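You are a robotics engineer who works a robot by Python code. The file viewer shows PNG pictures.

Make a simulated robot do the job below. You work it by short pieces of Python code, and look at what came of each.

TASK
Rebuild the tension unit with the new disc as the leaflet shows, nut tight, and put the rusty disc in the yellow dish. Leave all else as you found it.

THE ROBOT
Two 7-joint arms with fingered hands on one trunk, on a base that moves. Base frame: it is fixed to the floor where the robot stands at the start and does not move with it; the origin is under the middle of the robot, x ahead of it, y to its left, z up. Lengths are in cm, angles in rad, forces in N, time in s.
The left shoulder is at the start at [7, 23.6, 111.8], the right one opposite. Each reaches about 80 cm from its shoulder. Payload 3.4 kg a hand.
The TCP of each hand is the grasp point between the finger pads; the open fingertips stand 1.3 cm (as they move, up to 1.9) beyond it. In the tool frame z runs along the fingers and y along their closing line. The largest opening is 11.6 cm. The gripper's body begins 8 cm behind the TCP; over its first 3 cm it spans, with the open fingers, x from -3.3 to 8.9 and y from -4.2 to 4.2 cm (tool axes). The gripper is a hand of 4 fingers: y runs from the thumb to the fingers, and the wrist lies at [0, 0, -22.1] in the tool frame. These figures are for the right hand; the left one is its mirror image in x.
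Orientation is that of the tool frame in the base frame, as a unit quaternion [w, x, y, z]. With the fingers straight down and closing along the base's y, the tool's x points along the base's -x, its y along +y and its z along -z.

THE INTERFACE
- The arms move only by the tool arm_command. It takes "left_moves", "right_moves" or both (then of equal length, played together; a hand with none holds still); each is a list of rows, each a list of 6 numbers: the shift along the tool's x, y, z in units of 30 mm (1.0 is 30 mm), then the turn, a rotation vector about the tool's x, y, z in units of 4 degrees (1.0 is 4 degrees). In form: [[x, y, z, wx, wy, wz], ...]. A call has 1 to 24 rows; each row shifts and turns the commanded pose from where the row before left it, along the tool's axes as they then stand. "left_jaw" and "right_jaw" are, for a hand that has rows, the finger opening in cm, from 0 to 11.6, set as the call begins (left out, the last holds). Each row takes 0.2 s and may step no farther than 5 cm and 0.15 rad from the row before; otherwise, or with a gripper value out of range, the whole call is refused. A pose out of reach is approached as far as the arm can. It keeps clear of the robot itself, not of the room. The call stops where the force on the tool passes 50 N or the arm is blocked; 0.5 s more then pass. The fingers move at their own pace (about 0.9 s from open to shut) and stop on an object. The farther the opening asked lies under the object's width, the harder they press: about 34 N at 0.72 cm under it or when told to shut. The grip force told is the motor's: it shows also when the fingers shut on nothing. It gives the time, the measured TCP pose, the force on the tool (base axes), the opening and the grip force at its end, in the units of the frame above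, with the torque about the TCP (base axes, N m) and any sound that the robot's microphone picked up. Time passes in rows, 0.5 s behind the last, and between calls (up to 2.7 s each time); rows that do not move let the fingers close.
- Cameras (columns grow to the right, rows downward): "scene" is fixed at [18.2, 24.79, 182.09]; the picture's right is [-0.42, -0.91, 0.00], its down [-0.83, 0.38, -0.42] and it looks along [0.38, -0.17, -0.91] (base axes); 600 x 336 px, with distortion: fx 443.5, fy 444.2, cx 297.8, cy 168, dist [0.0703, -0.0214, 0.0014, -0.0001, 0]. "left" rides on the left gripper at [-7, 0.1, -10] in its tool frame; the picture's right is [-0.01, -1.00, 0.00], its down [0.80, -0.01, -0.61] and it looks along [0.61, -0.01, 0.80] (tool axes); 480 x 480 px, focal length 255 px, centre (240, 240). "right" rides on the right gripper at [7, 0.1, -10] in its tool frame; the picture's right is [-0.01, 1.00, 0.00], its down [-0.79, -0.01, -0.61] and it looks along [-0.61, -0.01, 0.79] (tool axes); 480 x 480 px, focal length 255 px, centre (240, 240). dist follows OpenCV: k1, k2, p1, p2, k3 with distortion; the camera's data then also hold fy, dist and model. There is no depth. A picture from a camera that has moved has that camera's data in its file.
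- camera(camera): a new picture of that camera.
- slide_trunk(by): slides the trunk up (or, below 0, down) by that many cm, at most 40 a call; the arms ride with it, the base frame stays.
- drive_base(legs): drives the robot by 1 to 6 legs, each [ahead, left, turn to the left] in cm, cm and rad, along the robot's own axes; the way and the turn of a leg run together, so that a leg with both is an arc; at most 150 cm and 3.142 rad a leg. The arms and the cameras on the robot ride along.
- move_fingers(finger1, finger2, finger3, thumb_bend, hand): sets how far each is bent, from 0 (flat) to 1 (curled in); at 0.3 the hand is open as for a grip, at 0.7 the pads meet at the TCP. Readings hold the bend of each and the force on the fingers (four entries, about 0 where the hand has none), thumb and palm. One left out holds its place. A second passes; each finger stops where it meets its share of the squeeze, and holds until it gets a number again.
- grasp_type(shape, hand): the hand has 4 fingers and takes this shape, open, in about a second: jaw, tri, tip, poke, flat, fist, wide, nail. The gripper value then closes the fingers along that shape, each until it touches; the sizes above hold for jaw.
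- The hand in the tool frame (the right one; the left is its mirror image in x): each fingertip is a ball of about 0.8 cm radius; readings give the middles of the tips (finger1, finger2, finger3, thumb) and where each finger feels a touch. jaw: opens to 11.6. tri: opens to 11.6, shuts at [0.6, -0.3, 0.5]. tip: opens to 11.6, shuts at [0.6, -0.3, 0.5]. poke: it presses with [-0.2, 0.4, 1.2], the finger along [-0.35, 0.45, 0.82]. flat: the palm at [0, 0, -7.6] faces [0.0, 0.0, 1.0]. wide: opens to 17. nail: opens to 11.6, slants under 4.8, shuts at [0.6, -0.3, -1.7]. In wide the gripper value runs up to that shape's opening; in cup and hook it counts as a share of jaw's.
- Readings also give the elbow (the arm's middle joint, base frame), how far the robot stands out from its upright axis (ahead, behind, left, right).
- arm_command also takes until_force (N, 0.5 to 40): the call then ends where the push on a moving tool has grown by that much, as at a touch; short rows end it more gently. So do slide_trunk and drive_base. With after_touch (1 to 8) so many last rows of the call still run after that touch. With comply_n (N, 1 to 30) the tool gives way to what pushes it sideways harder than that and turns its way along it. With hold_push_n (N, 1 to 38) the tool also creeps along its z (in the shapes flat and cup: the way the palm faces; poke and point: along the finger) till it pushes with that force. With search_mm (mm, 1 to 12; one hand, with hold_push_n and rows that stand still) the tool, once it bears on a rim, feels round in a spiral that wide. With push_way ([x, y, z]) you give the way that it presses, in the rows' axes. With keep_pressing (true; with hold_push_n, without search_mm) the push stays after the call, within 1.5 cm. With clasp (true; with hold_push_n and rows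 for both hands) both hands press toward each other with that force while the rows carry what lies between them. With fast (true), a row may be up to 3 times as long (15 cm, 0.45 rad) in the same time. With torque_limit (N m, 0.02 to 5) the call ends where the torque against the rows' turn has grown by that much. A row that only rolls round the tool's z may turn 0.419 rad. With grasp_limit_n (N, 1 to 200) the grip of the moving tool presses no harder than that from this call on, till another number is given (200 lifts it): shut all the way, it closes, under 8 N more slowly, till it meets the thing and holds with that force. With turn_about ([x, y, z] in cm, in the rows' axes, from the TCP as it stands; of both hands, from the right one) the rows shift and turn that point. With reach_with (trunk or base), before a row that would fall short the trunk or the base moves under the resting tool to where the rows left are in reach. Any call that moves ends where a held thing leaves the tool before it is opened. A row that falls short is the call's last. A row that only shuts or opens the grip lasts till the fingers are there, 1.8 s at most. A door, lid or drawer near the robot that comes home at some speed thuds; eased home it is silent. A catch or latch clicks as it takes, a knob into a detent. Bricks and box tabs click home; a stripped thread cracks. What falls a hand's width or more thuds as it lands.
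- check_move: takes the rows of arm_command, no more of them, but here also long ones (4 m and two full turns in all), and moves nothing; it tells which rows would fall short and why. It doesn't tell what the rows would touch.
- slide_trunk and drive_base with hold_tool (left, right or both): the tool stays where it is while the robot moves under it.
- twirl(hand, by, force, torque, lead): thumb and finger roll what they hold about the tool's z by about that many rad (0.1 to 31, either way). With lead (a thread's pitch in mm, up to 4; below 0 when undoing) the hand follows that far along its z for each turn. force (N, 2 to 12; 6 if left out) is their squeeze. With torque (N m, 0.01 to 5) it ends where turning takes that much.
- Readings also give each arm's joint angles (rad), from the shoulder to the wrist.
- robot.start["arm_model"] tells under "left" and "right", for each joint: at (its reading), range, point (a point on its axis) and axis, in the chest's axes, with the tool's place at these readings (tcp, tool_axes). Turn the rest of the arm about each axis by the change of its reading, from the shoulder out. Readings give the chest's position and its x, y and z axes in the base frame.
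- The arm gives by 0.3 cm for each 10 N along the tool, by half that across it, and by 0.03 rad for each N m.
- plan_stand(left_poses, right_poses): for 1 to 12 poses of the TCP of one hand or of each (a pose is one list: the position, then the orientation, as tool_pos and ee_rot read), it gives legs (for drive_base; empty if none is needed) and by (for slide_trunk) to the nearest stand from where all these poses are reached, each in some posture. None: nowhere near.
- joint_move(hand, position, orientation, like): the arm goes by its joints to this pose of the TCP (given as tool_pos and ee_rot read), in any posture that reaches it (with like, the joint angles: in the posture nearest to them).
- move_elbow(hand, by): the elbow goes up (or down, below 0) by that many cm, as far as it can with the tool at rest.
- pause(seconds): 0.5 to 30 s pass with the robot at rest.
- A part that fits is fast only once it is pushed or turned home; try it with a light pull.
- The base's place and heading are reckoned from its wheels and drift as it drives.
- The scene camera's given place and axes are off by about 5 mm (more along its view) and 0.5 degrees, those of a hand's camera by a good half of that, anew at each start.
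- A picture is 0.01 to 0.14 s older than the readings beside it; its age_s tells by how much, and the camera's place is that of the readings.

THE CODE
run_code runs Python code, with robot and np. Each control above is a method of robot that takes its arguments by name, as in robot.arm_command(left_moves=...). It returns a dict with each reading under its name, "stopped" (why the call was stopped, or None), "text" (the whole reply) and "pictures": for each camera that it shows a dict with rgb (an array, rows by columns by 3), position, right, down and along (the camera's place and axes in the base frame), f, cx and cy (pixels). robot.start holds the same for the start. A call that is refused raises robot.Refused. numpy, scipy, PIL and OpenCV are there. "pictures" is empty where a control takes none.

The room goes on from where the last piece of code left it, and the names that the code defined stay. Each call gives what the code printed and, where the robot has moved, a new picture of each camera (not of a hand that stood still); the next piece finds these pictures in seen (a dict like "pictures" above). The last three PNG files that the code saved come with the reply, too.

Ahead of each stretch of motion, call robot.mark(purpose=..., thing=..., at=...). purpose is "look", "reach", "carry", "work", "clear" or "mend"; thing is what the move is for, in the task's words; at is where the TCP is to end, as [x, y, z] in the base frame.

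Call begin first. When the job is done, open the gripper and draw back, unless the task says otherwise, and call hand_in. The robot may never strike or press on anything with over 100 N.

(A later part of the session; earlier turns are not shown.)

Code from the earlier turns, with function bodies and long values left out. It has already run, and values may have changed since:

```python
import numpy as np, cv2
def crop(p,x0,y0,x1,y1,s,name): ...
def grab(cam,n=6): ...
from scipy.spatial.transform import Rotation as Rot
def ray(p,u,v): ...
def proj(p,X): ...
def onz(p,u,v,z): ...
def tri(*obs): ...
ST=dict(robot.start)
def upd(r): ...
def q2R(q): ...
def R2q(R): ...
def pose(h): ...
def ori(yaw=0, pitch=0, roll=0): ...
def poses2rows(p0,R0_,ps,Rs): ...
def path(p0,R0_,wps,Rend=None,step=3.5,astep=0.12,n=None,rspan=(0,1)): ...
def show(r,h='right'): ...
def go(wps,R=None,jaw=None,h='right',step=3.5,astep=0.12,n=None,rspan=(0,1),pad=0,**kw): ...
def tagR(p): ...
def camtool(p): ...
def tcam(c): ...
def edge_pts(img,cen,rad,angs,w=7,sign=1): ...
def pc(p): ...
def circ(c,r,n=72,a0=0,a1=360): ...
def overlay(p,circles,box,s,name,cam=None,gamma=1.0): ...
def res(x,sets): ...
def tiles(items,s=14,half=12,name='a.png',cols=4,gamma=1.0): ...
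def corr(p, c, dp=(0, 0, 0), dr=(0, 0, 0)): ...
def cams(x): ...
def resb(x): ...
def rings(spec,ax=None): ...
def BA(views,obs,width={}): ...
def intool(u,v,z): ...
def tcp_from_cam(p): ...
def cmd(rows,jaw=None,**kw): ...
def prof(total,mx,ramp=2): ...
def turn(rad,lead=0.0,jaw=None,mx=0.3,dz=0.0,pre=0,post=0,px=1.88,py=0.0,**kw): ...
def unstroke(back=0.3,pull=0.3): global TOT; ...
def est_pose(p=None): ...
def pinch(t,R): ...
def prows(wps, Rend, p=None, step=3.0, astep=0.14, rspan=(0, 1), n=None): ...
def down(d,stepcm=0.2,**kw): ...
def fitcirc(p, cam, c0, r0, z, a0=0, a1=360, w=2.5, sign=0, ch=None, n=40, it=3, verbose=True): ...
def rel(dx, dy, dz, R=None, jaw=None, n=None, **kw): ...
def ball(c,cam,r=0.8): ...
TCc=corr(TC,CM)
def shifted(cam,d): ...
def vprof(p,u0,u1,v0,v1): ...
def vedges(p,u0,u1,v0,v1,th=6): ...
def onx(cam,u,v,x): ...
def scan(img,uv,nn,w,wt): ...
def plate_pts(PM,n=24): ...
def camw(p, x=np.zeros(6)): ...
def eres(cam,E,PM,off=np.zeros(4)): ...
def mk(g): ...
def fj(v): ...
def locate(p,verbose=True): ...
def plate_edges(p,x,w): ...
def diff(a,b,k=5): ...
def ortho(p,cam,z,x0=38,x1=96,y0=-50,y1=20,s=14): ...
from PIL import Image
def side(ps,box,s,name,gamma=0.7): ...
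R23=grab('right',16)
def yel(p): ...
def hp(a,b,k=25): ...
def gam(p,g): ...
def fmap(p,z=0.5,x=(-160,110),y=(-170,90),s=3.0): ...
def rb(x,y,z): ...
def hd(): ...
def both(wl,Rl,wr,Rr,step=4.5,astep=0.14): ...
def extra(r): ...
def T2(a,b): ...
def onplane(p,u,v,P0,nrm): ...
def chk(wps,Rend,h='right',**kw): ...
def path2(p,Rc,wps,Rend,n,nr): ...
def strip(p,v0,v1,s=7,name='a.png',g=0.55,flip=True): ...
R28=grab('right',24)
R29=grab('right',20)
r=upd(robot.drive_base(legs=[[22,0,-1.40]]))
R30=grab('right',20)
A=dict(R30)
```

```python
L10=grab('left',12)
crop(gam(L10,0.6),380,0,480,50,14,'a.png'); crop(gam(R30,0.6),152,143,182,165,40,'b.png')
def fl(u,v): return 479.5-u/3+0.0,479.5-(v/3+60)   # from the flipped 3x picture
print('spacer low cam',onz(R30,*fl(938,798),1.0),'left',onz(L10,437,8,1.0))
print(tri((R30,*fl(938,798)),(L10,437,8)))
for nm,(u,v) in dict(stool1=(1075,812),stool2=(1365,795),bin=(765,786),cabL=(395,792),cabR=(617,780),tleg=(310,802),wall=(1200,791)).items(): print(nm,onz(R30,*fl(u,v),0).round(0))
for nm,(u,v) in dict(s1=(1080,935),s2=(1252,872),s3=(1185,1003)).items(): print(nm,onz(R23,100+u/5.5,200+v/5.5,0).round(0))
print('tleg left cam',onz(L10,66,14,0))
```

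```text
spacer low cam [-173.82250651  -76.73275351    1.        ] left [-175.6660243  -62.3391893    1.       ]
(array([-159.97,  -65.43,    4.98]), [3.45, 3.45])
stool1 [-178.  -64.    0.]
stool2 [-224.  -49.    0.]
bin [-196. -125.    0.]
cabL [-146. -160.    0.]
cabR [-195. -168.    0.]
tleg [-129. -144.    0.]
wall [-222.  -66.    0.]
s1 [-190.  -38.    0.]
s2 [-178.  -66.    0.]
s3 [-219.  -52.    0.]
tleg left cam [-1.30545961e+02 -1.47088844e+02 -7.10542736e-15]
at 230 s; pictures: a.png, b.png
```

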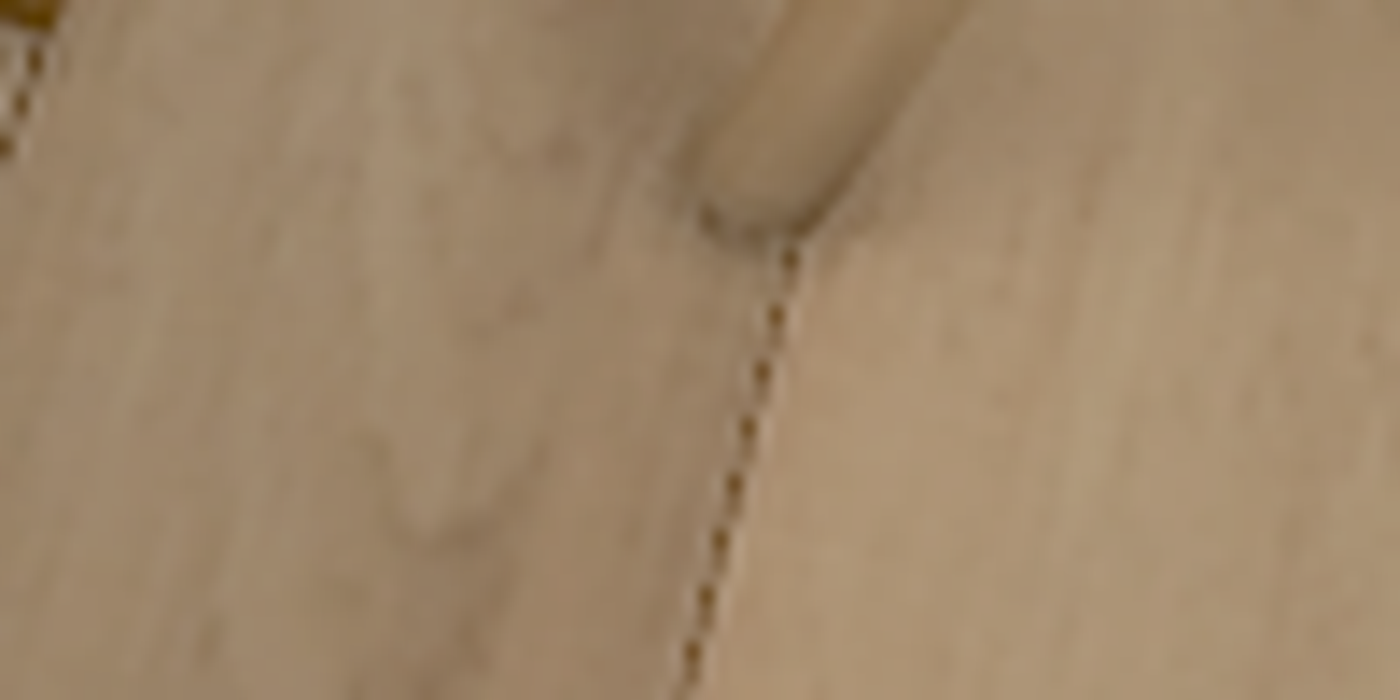

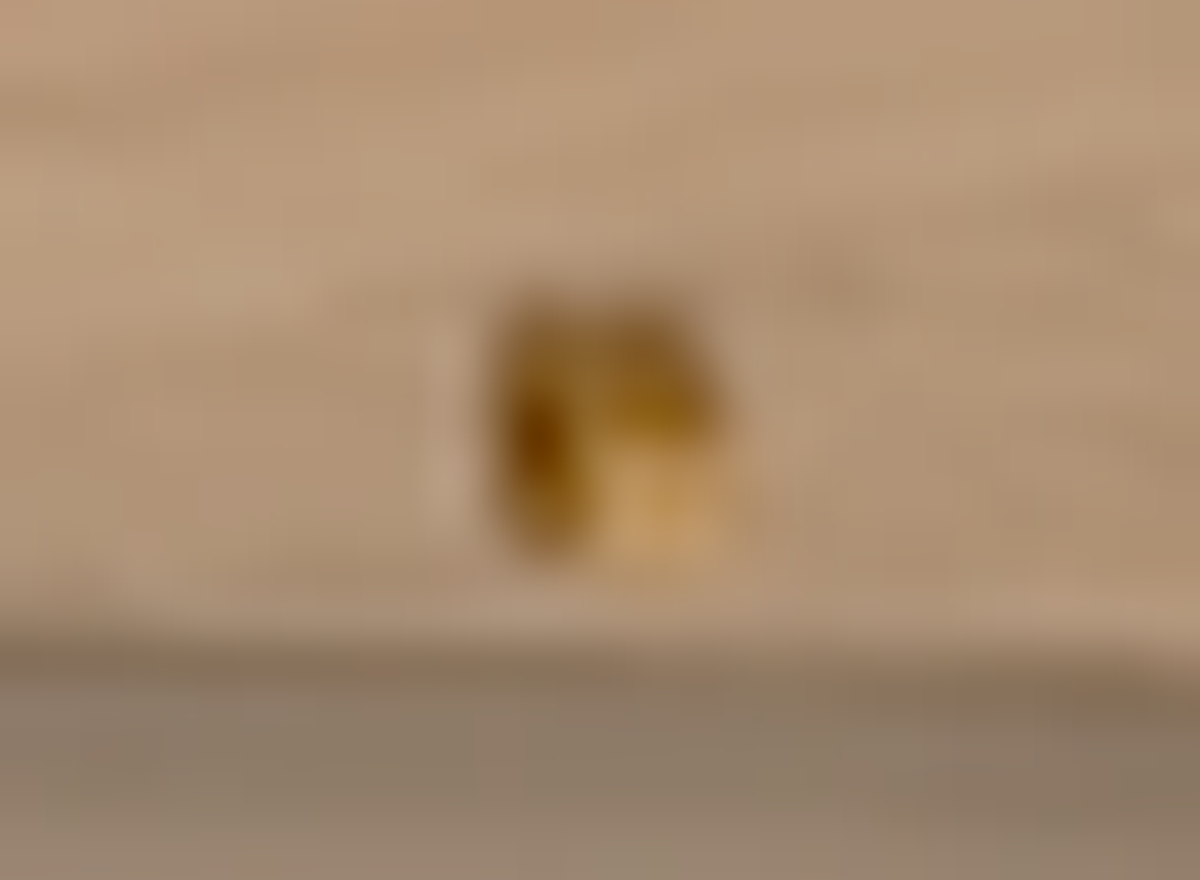

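```python
p,Rc=pose('right'); RF=ori(193)
tgt=rb(43,-16,15)
rows=path(p,Rc,[rb(49,-18,14),tgt],RF,step=4,astep=0.14)
t=robot.check_move(right_moves=rows)['text']; print(len(rows),t)
if 'short' not in t:
    robot.mark(purpose='mend',thing='brass spacer on the floor',at=[-168,-73,15])
    r=cmd(rows,jaw=7.0); print(ST['right_elbow'],ST['right_joint angles'],ST['stands out'])
    r=upd(robot.drive_base(legs=[[83,0,0]])); show(r); print(extra(r))
    R31=grab('right',10); tagR(R31)
    crop(gam(R31,0.7),0,0,480,480,3,'a.png')
```

```text
13 right hand would fall short: row 5, 6, 7, 8, 9, 10, 11, 12, 13 (row 5: joint 5 at its end (1 is at the shoulder); short by 1.1 cm and 0.105 rad; another posture of the arm reaches the last pose; with reach_with the robot looks for a place from which the rows are in reach)
right fingertips at the last pose, as now bent (base frame): [[-91.5, -41.1, 14.6], [-95.2, -41.9, 14.5], [-98.1, -29.4, 14.6], [-94.5, -28.5, 14.6]]
at 230 s; pictures: scene
```

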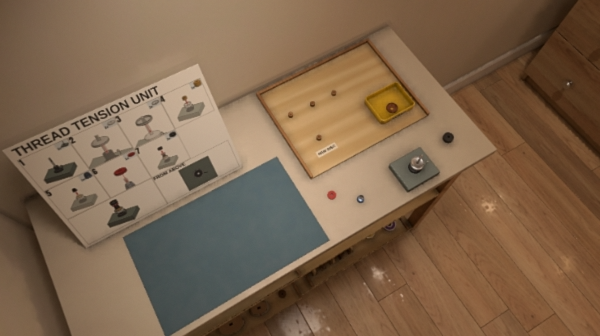

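```python
AM=robot.start['arm_model']['right']
def fk(q,h='right',allp=False):
    M=robot.start['arm_model'][h]; R=Rot.identity(); t=np.zeros(3); pts=[]
    for a0,qq,P_,ax in zip(M['at'],q,M['point'],M['axis']):
        P_=np.array(P_); ax=np.array(ax)/np.linalg.norm(ax); pts.append(R.apply(P_)+t)
        r_=Rot.from_rotvec(ax*(qq-a0)); t=t+R.apply(P_-r_.apply(P_)); R=R*r_
    Cx=Rot.from_matrix(np.array(ST['chest axes']).T); c=np.array(ST['chest position'])
    T_=Cx.apply(R.apply(M['tcp'])+t)+c; Rt=Cx*R*Rot.from_matrix(np.array(M['tool_axes']).T)
    return (T_,Rt,[Cx.apply(x)+c for x in pts]) if allp else (T_,Rt)
q0=np.array(ST['right_joint angles']); T_,Rt=fk(q0); print(T_,ST['right_tool_pos'],np.degrees((Rt.inv()*pose('right')[1]).magnitude()))
from scipy.optimize import least_squares
def ik(pos,R,qs,w=0.3,h='right'):
    rg=np.array(robot.start['arm_model'][h]['range'])
    def f(q):
        T_,Rt=fk(q,h); return np.r_[T_-pos,30*(Rt.inv()*R).as_rotvec(),w*(q-qs)]
    s=least_squares(f,np.clip(qs,rg[:,0]+.01,rg[:,1]-.01),bounds=(rg[:,0],rg[:,1])); return s.x,np.linalg.norm(s.fun[:6])
for qs in (q0,np.array([0.7,1.2,-0.9,1.6,-1.7,1.2,1.8]),np.array([0.3,1.5,-0.3,1.8,-1.3,1.4,2.0])):
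    q,e=ik(tgt,RF,qs); print(q.round(2),round(e,2),fk(q,allp=True)[2][3].round(0))
    zs=[]
    for s in np.linspace(0,1,9):
        T_,Rt=fk(q0+(q-q0)*s); zs.append(min((T_+Rt.apply(x))[2] for x in ([8.9,2,-8],[8.9,-2,-8],[8.9,0,-12],[2,7,1],[2,-7,1],[-2,7,1],[-2,-7,1])))
    print('   lowest',np.round(zs,1))
for mid,rs in (([rb(52,-12,20)],(0.2,1)),([rb(50,-26,22)],(0.3,1)),([rb(56,-20,26)],(0.3,1))):
    print(chk(mid+[tgt],RF,rspan=rs)[:170])
```

```text
[-106.34617486  -36.54700611    9.47180582] [-106.53, -36.5, 9.24] 0.2174900774420292
[ 0.32  0.35 -0.51  1.82 -2.66  1.91  2.4 ] 0.01 [-79. -10.  30.]
   lowest [ 4.2  4.8  4.6  4.3  4.7  5.8  7.8 10.5 14. ]
[ 0.76  0.72 -1.11  1.82 -2.16  1.58  2.77] 0.01 [-88.  -6.  38.]
   lowest [ 4.2  5.7  6.2  6.2  6.6  7.5  8.9 11.1 14. ]
[ 0.61  0.65 -0.93  1.82 -2.27  1.68  2.69] 0.01 [-86.  -6.  36.]
   lowest [ 4.2  5.4  5.6  5.4  5.8  6.8  8.5 10.9 14. ]
right hand would fall short: row 8, 9, 10, 11, 12, 13, 14, 15, 16, 17, 18, 19, 20, 21, 22, 23, 24 (row 8: the arm would meet the robot's body; short by 0.6 cm and 0.035 r
every row is in reach
every row is in reach
at 230 s; pictures: scene
```

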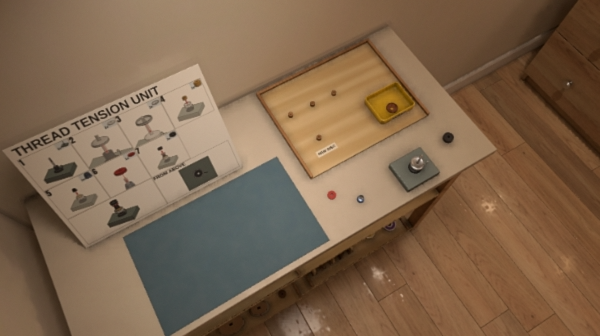

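```python
p,Rc=pose('right'); RF=ori(hd()-8)
tgt=rb(43,-15,15)
rows=path(p,Rc,[rb(50,-25,20),tgt],RF,step=4,astep=0.14,rspan=(0.2,1))
t=robot.check_move(right_moves=rows)['text']; print(len(rows),t)
if 'short' in t:
    rows=path(p,Rc,[rb(50,-26,22),tgt],RF,step=4,astep=0.14,rspan=(0.3,1)); t=robot.check_move(right_moves=rows)['text']; print(len(rows),t)
if 'short' not in t:
    robot.mark(purpose='mend',thing='brass spacer on the floor',at=[-169,-75,15])
    r=cmd(rows,jaw=7.0); print(ST['right_elbow'],ST['right_joint angles'],ST['stands out'])
    r=upd(robot.drive_base(legs=[[35,10,0],[49,-5,-0.05]])); show(r); print(extra(r))
    R31=grab('right',10); tagR(R31)
    crop(gam(R31,0.7),0,0,480,480,3,'a.png')
```

```text
15 every row is in reach
right fingertips at the last pose, as now bent (base frame): [[-90.5, -41.6, 14.6], [-94.1, -42.9, 14.5], [-98.2, -30.6, 14.6], [-94.7, -29.4, 14.6]]
t 233.7 stopped None pos [-94.25, -36.12, 14.87] q [-0.003, 0.987, 0.162, -0.002] F [1.1, 1.2, 0.3] T [0.01, 0.03, -0.01] w 7.01 gf 0.0 ff [0.1, 0.0, 0.0, 0.0, 0.0, 0.0]
    ["right joints allow a turn about the tool's z of: [0.698, -5.76]"]
[-82.17, -8.42, 31.58] [0.424, 0.468, -0.689, 1.831, -2.505, 1.838, 2.47] [55.8, 26.3, 54.3, 41.7]
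t 238.8 stopped None pos [-166.07, -74.88, 14.98] q [-0.001, 0.99, 0.142, -0.003] F [0.5, -0.6, -0.6] T [0.01, 0.01, -0.01] w 7.01 gf 0.0 ff [0.1, 0.1, 0.1, 0.0, 0.1, 0.1]
['trunk travel left (down, up): [-4.1, 89.9]', 'robot x, y, heading: [-120.87, -71.16, -2.719]']
at 239 s; pictures: scene, right, left, a.png
```

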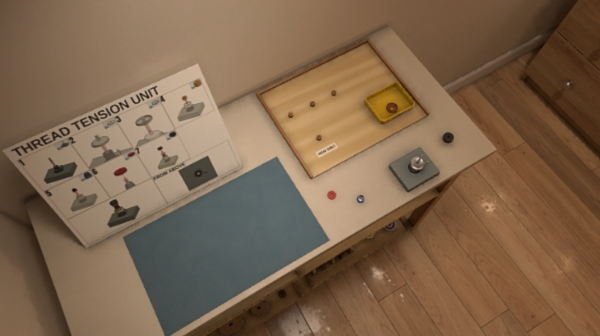

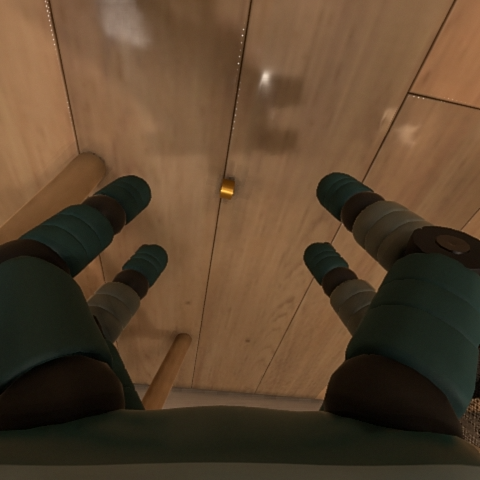

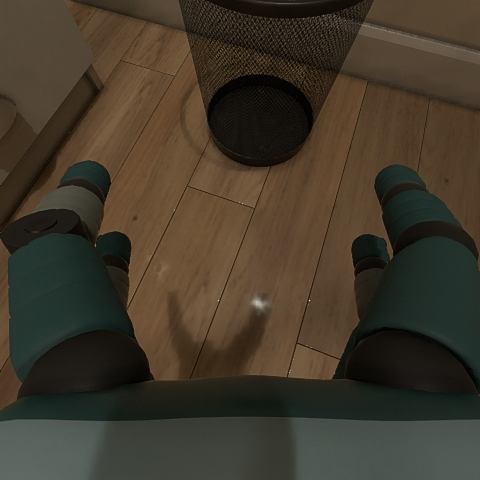

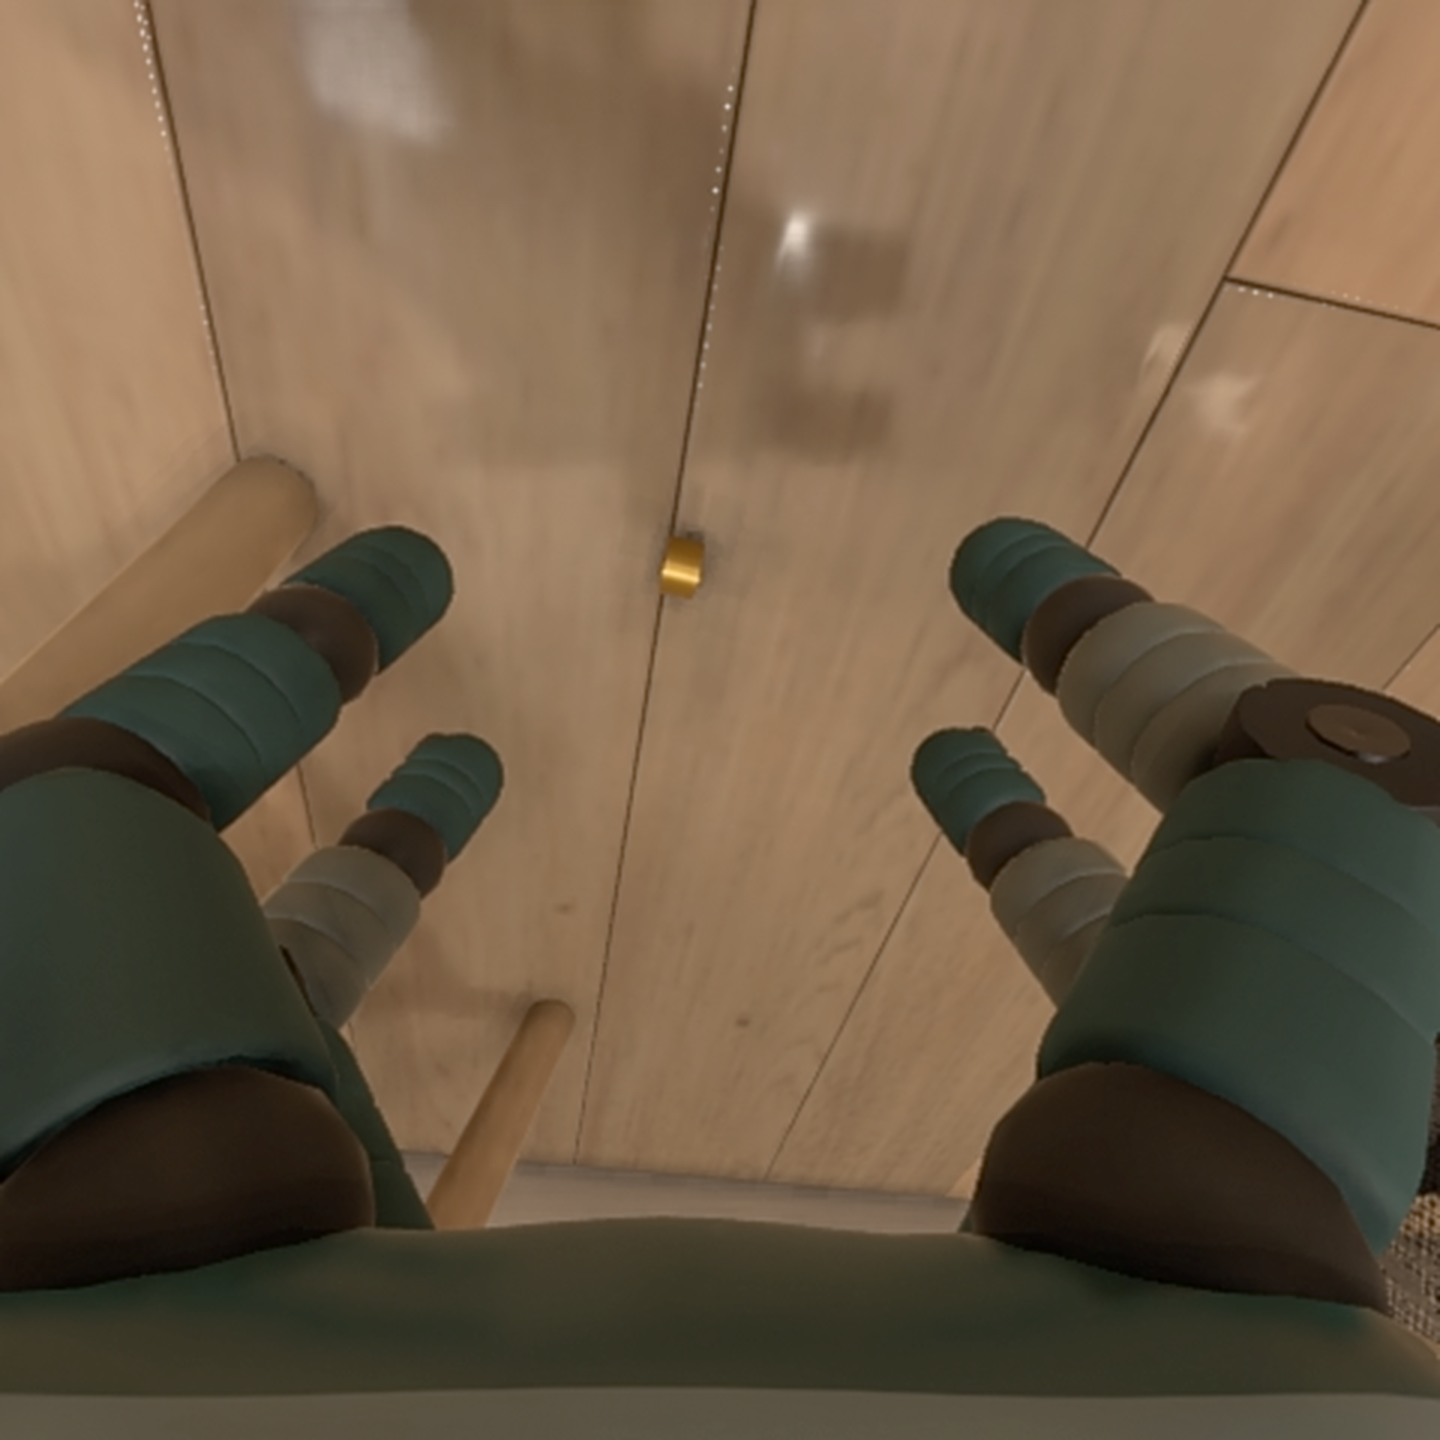

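```python
print({k:np.round(v,3) for k,v in TCc.items() if k!='rgb'} if isinstance(TCc,dict) else TCc)
crop(gam(R31,0.7),212,173,243,204,36,'a.png')
print(onz(R31,227.2,188.5,1.0), onz(R31,90,167,0))
```

```text
{'position': array([ 6.747,  0.355, -9.459]), 'right': array([-0.012,  1.   ,  0.002]), 'down': array([-0.796, -0.009, -0.605]), 'along': array([-0.605, -0.009,  0.796]), 'f': np.float64(254.8), 'cx': np.float64(239.5), 'cy': np.float64(239.5)}
[-170.71059426  -74.75195039    1.        ] [-172.7032261   -60.85665362    0.        ]
at 239 s; pictures: a.png
```

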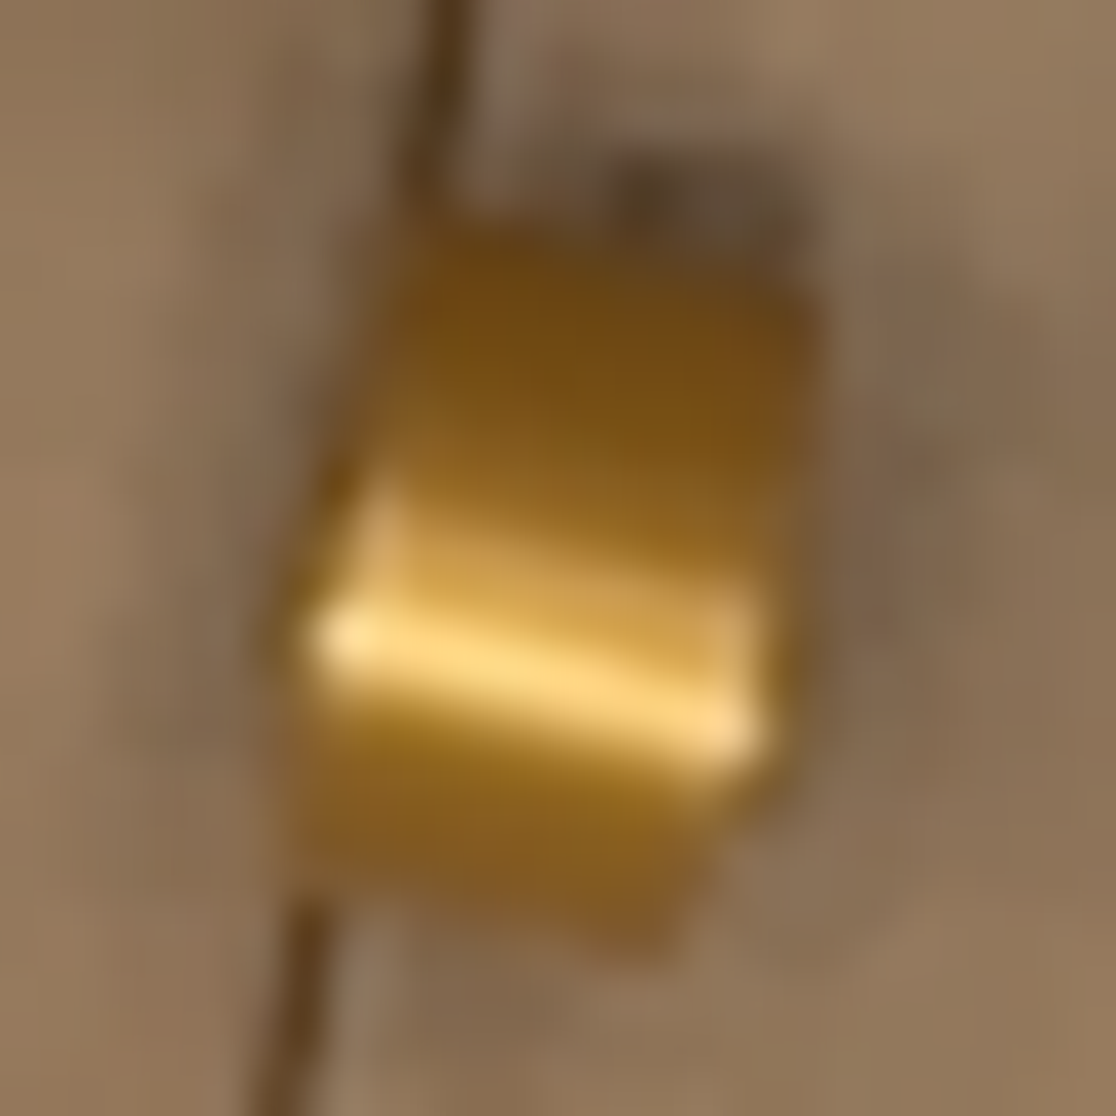

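```python
cam,t,R=camw(R31)
px=lambda x,y:(212+x/36-0.5,173+y/36-0.5)
a=onz(cam,*px(340,635),1.9); b=onz(cam,*px(735,728),1.9); ax=(b-a)/np.linalg.norm(b-a); print('axis',np.degrees(np.arctan2(ax[1],ax[0])),np.linalg.norm(b-a))
C=onz(cam,*px(550,578),0.98); print(C,t)
yawS=np.degrees(np.arctan2(ax[1],ax[0]))-90; RS=ori(yawS); print(yawS%360,RS.apply([0,1,0]))
tgt=C+ax*1.0; tgt[2]=4.2
rows=prows([[ (pinch(t,R)[0]+tgt[0]*3)/4,(pinch(t,R)[1]+tgt[1]*3)/4,8.5],tgt],RS,p=R31,step=2.2)
tt=robot.check_move(right_moves=rows)['text']; print(len(rows),tt)
if 'short' not in tt:
    robot.mark(purpose='mend',thing='brass spacer on the floor',at=list(tgt))
    r=cmd(rows,jaw=5.2); print(ST['right_fingertips'],ST['right_joint angles'])
    R32=grab('right',10); tagR(R32)
    crop(gam(R32,0.7),120,60,360,300,6,'a.png')
```

```text
axis -88.86707218810315 1.0934476379279976
[-170.80509634  -75.00479727    0.98      ] [-165.95023492  -74.81563239   14.96773374]
181.13292781189685 [ 0.01977203 -0.99980451  0.        ]
9 every row is in reach
right fingertips at the last pose, as now bent (base frame): [[-170.7, -80.4, 3.8], [-174.5, -80.5, 3.8], [-174.7, -71.9, 3.8], [-171.0, -71.8, 3.8]]
t 241.1 stopped None pos [-172.69, -75.99, 4.02] q [0.0, 1.0, 0.008, 0.004] F [0.1, 0.2, 0.2] T [-0.02, -0.01, 0.01] w 5.2 gf 0.1 ff [0.1, 0.0, 0.1, 0.1, 0.0, 0.0]
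    ["right joints allow a turn about the tool's z of: [0.698, -5.76]"]
[[1.9, 3.15, -1.14], [-1.89, 3.16, -1.07], [-1.91, -3.21, -1.1], [1.78, -3.17, -1.08]] [0.536, 0.326, -0.75, 1.229, -2.552, 1.475, 2.503]
at 241 s; pictures: scene, right, a.png
```

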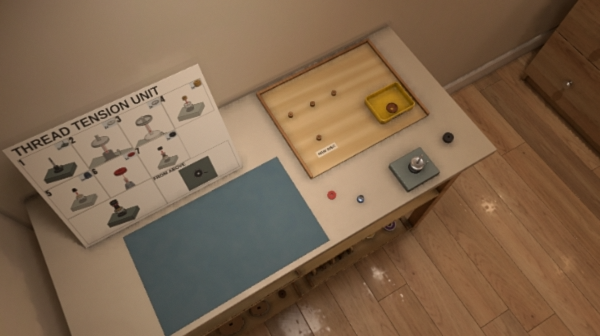

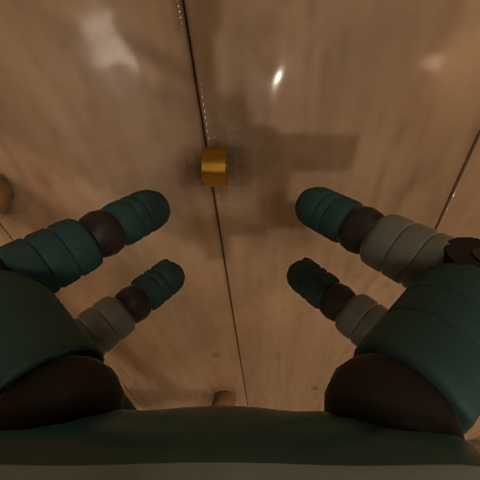

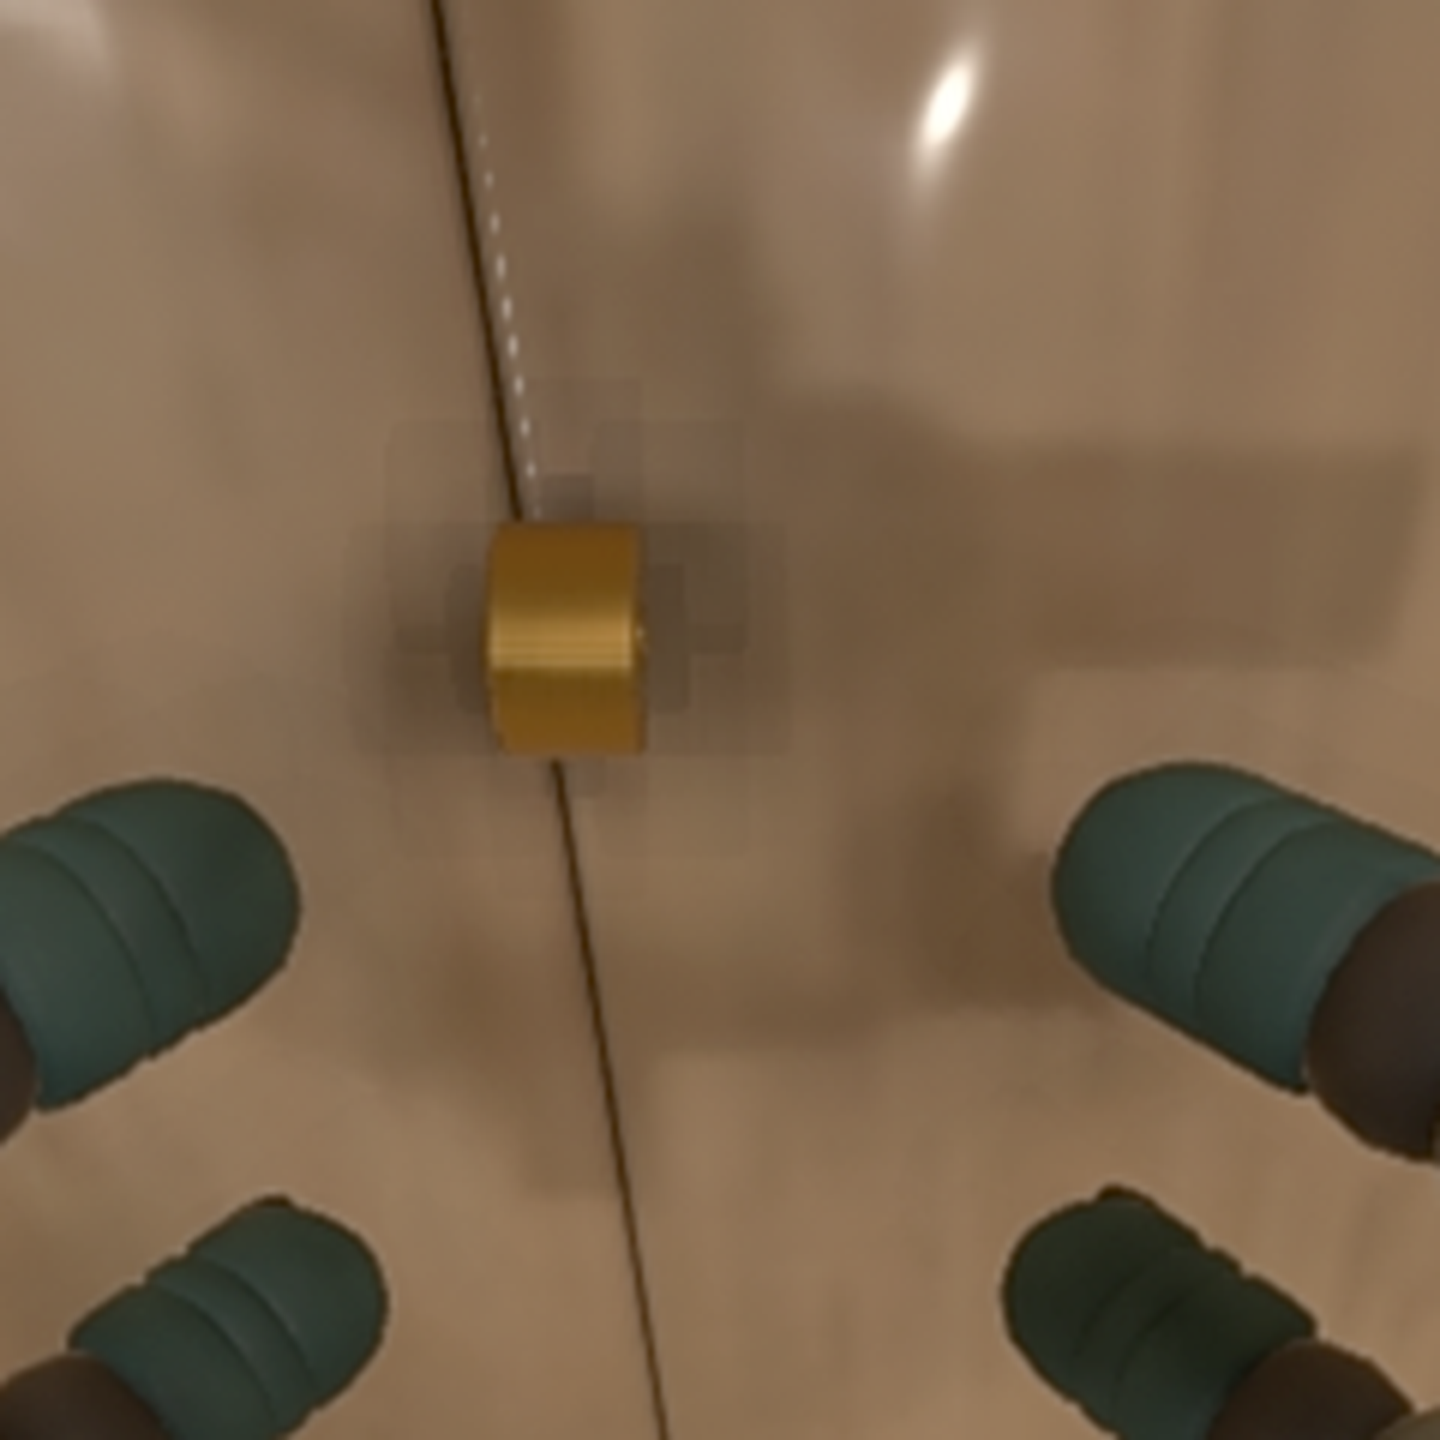

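```python
print(vedges(R32,208,220,140,192,4))
def hedges(p,v0,v1,u0,u1,th=4):
    q=dict(p); q['rgb']=p['rgb'].transpose(1,0,2); return vedges(q,v0,v1,u0,u1,th)
print(hedges(R32,162,170,195,235))
o,d1=ray(TCc,214,146.7); o,d2=ray(TCc,214,185.0); 
f=lambda d:np.array([d[0],d[2]])/np.hypot(d[0],d[2]); ang=np.arccos(f(d1)@f(d2)); m=(f(d1)+f(d2)); m/=np.linalg.norm(m)
for D in (1.9,1.96,2.0):
    L=D/2/np.sin(ang/2); print(D,np.array([o[0],o[2]])+L*m)
cam,t,R=camw(R32); print(t, intool(214,165.9,t[2]-0.98), intool(201,166,t[2]-1.9), intool(225.5,166,t[2]-1.9))
print(tri((camw(R31)[0],212+550/36-.5,173+578/36-.5),(cam,214,165.9)))
```

```text
[(142.45, -12), (146.35, -17), (158.55, 9), (160.85, 17), (162.8, 29), (165.25, 23), (168.5, -31), (170.65, -81), (184.7, 7), (186.25, -15)]
[(199.25, -15), (201.25, 96), (202.8, -19), (209.45, 7), (224.55, -111), (226.5, -18), (234.3, 7)]
1.9 [1.79582178 3.33673566]
1.96 [1.63947599 3.74081677]
2.0 [1.53524547 4.01020418]
[-172.60433329  -76.01786646    4.07842472] [ 1.90548602 -1.0219396   3.09842472] [ 2.26232692 -1.53345891  2.17842472] [ 2.2491339  -0.38015318  2.17842472]
(array([-170.56,  -74.99,    1.41]), [0.03, 0.03])
at 241 s; pictures: none, as the robot has not moved
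```

```python
W=np.array([[0,0,0],[-0.02,0.0,1.0],[-0.02,0.0,2.2],[-0.02,0.02,3.2],[-0.02,0.08,3.75],[-0.02,0.25,3.85],[-0.02,0.5,3.72],[-0.02,0.8,3.52],[-0.02,1.1,3.32],[-0.02,1.4,3.13],[-0.02,1.7,2.97],[-0.02,2.0,2.86],[-0.02,2.3,2.8],[-0.02,2.55,2.76]])
rows=[list(d/3)+[0,0,0] for d in np.diff(W,axis=0)]
robot.mark(purpose='mend',thing='tip the brass spacer flat',at=list(t+R.apply(W[-1])))
r=cmd(rows)
R33=grab('right',10); tagR(R33)
crop(gam(R33,0.7),100,60,340,300,6,'a.png')
```

```text
t 244.1 stopped None pos [-172.6, -78.59, 1.48] q [0.0, 1.0, 0.008, 0.004] F [0.2, -0.2, -0.8] T [0.01, -0.03, 0.0] w 5.2 gf 0.1 ff [0.0, 0.0, 0.0, 0.0, 0.1, 0.1]
    ["right joints allow a turn about the tool's z of: [0.524, -5.76]"]
at 244 s; pictures: scene, right, a.png
```

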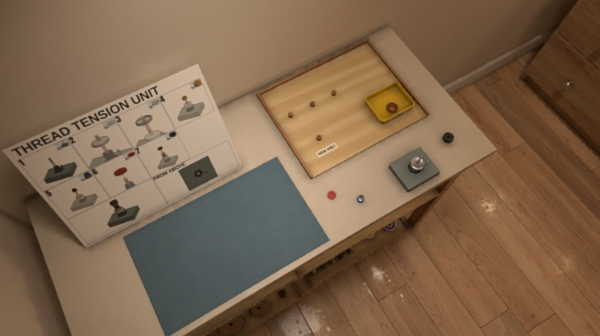

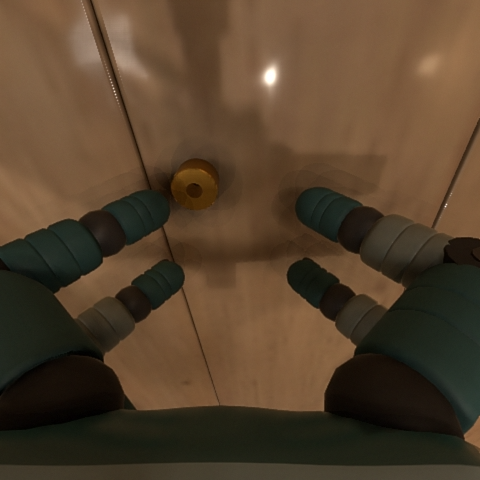

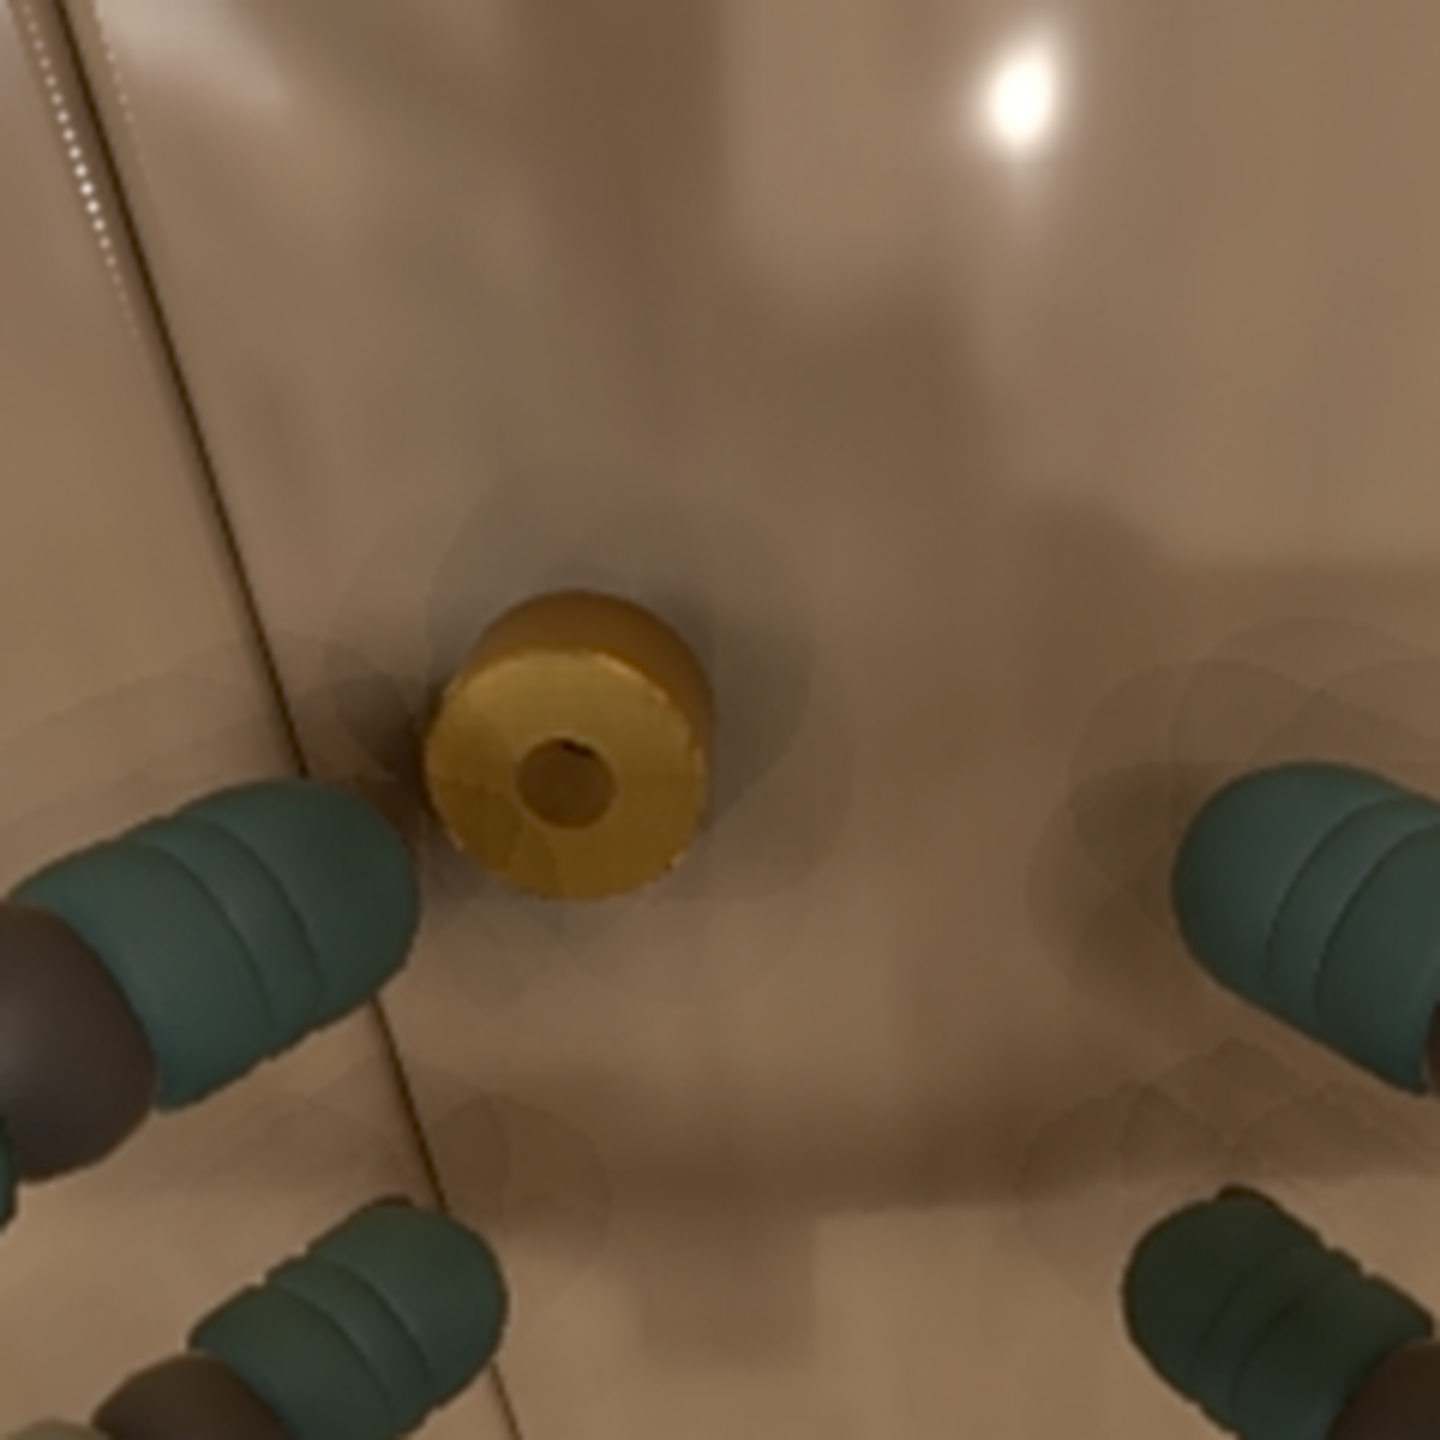

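```python
cam,t,R=camw(R33); zt=t[2]-1.15
c0=intool(193.9,190,zt); print(t,c0)
c,rr=fitcirc(R33,TCc,c0,0.96,zt,100,260,w=2.5); ch,rh=fitcirc(R33,TCc,c0,0.34,zt,0,360,w=2)
dx,dy=ch[0]-1.86,ch[1]-0.0
print(dx,dy)
robot.mark(purpose='mend',thing='pick up the brass spacer',at=list(t+R.apply([dx,dy,2.0])))
W=np.array([[0,0,0],[dx*.35,dy*.35,0.1],[dx*.75,dy*.75,0.4],[dx*.94,dy*.94,0.85],[dx*.95,dy*.95,1.2]])
r=cmd([list(d/3)+[0,0,0] for d in np.diff(W,axis=0)],jaw=3.6); print(ST['right_fingertips'])
R34=grab('right',10); tagR(R34)
cam,t,R=camw(R34); zt=t[2]-1.15
crop(gam(R34,0.7),160,130,320,270,9,'a.png')
```

```text
[-172.59300671  -78.62111257    1.46405897] [ 1.94671934 -1.63690819  0.31405897]
circle z 0.31405896661884136 c [ 1.983 -1.632] r 0.993 rms 0.011
circle z 0.31405896661884136 c [ 1.935 -1.641] r 0.342 rms 0.004
0.07469689089583675 -1.6406462004291216
t 245.4 stopped None pos [-172.52, -77.05, 0.31] q [0.0, 1.0, 0.008, 0.004] F [-0.1, -0.2, -0.5] T [-0.01, 0.01, 0.01] w 3.56 gf 0.1 ff [0.0, 0.0, 0.0, 0.1, 0.0, 0.0]
    ["right joints allow a turn about the tool's z of: [0.698, -5.76]"]
[[1.94, 2.46, -1.67], [-1.94, 2.59, -1.69], [-1.83, -2.46, -1.7], [1.92, -2.56, -1.64]]
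at 245 s; pictures: scene, right, a.png
```

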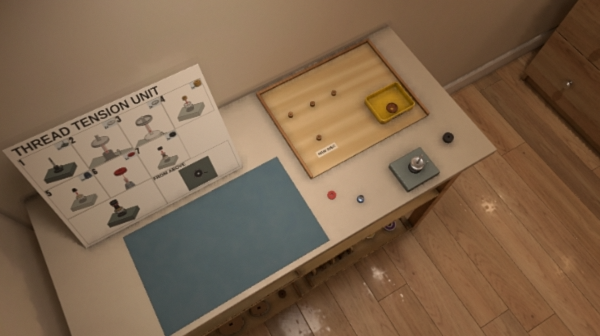

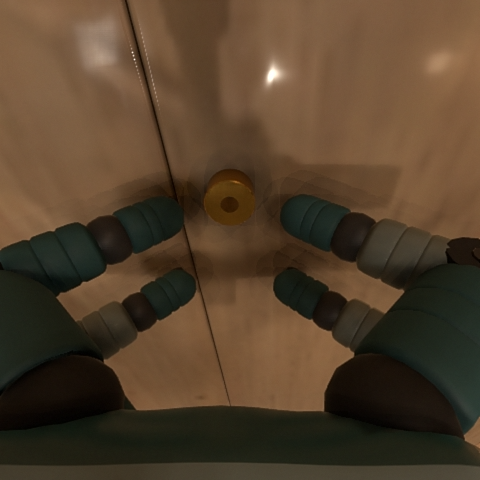

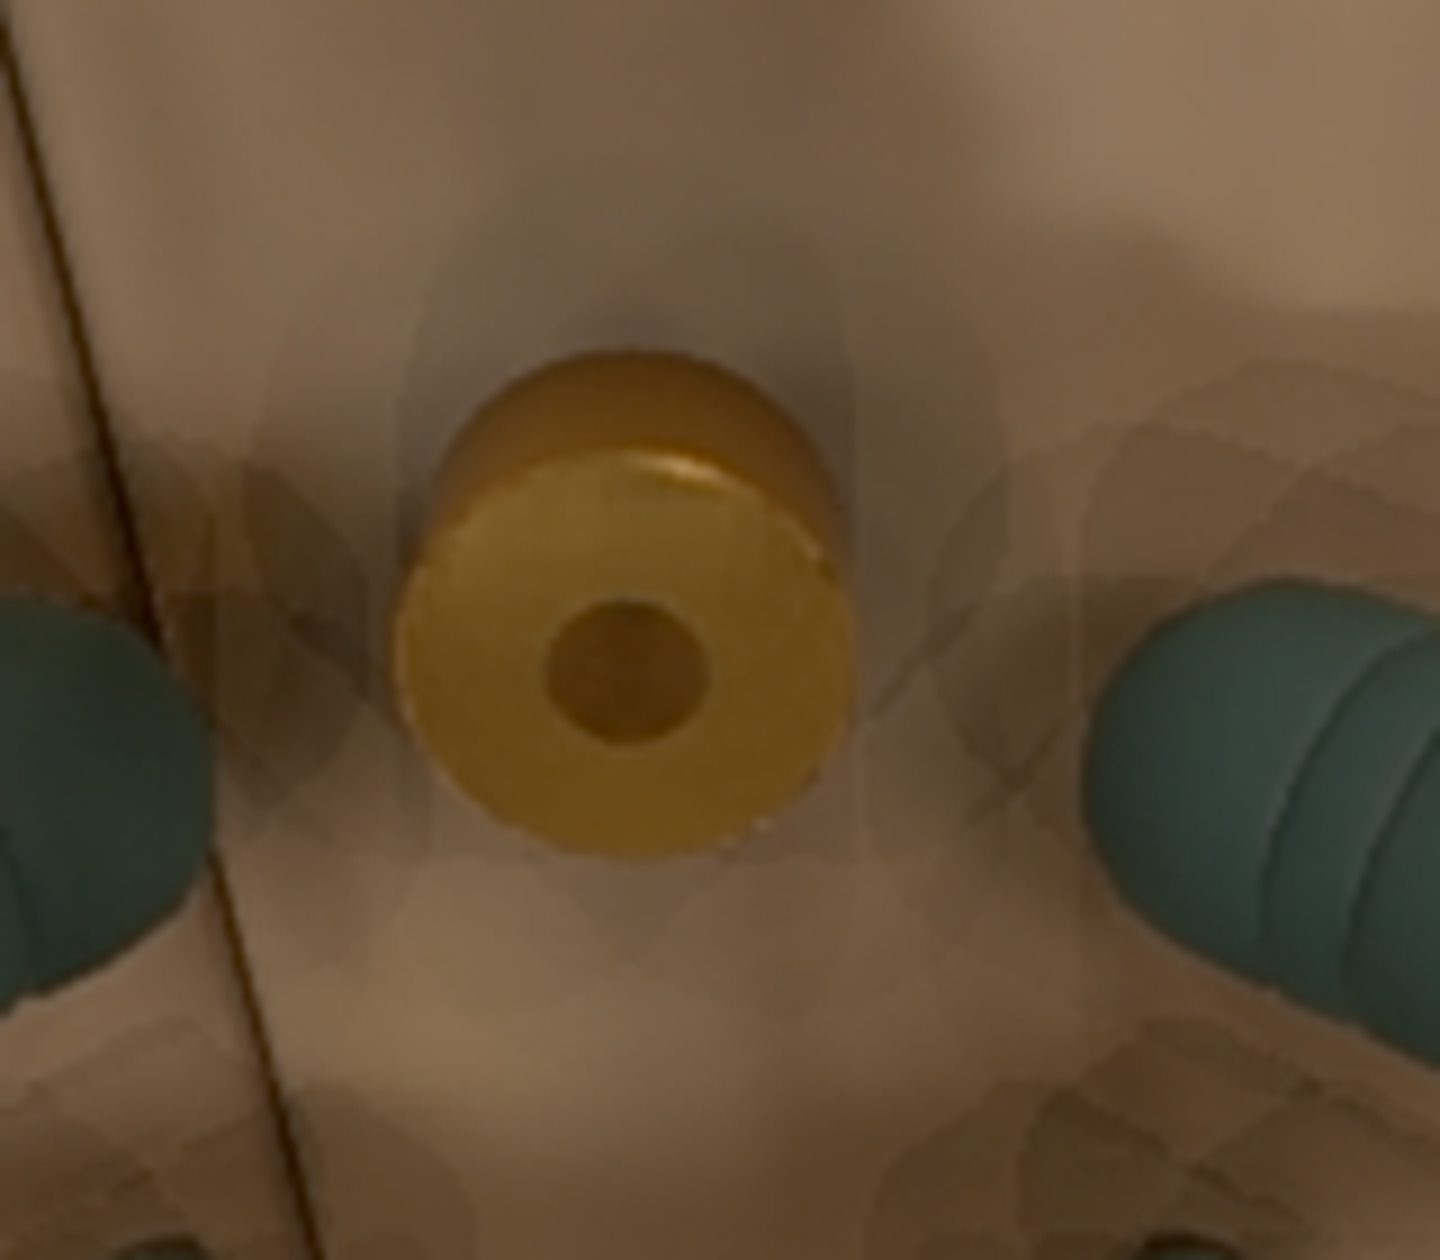

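```python
c0=intool(229.2,204.2,zt)
ch,rh=fitcirc(R34,TCc,c0,0.34,zt,0,360,w=2); c,rr=fitcirc(R34,TCc,c0,0.98,zt,100,260,w=2.5)
cb,rb_=fitcirc(R34,TCc,c0,0.98,t[2]-0.05,-60,60,w=2.5)
dx,dy=np.clip(ch[0]-1.88,-0.2,0.2)*0.7,np.clip(ch[1]+0.03,-0.2,0.2)*0.7
print(dx,dy)
rows=[[dx/3/3,dy/3/3,0.25/3,0,0,0]]*3+[[0,0,0.15/3,0,0,0]]*6
r=cmd(rows,until_force=2.5); print(ST['right_fingertips'])
R35=grab('right',8); tagR(R35)
crop(gam(R35,0.7),160,140,320,280,9,'a.png')
```

```text
circle z -0.8762636941962494 c [ 1.913 -0.117] r 0.346 rms 0.004
circle z -0.8762636941962494 c [ 1.958 -0.108] r 0.996 rms 0.018
circle z 0.22373630580375053 c [ 1.94  -0.114] r 0.974 rms 0.004
0.023161243079396442 -0.06079385479405206
t 247.3 stopped stopped in row 7 (right hand): the force on the tool changed by as much as was asked; the commanded pose now lies on the row's line, as far along as the tool got pos [-172.52, -77.11, -0.68] q [-0.001, 1.0, 0.009, 0.003] F [0.0, 1.0, 0.5] T [0.02, 0.02, 0.01] w 3.52 gf 0.1 ff [0.0, 0.1, 0.0, 0.0, 0.0, 0.1]
    ["right joints allow a turn about the tool's z of: [0.698, -5.585]", "stopped in row 7 (right hand): the force on the tool changed by as much as was asked; the commanded pose now lies on the row's line, as far along as the tool got"]
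[[1.94, 2.46, -1.67], [-1.94, 2.59, -1.69], [-1.83, -2.46, -1.7], [1.93, -2.53, -1.74]]
at 247 s; pictures: scene, right, a.png
```

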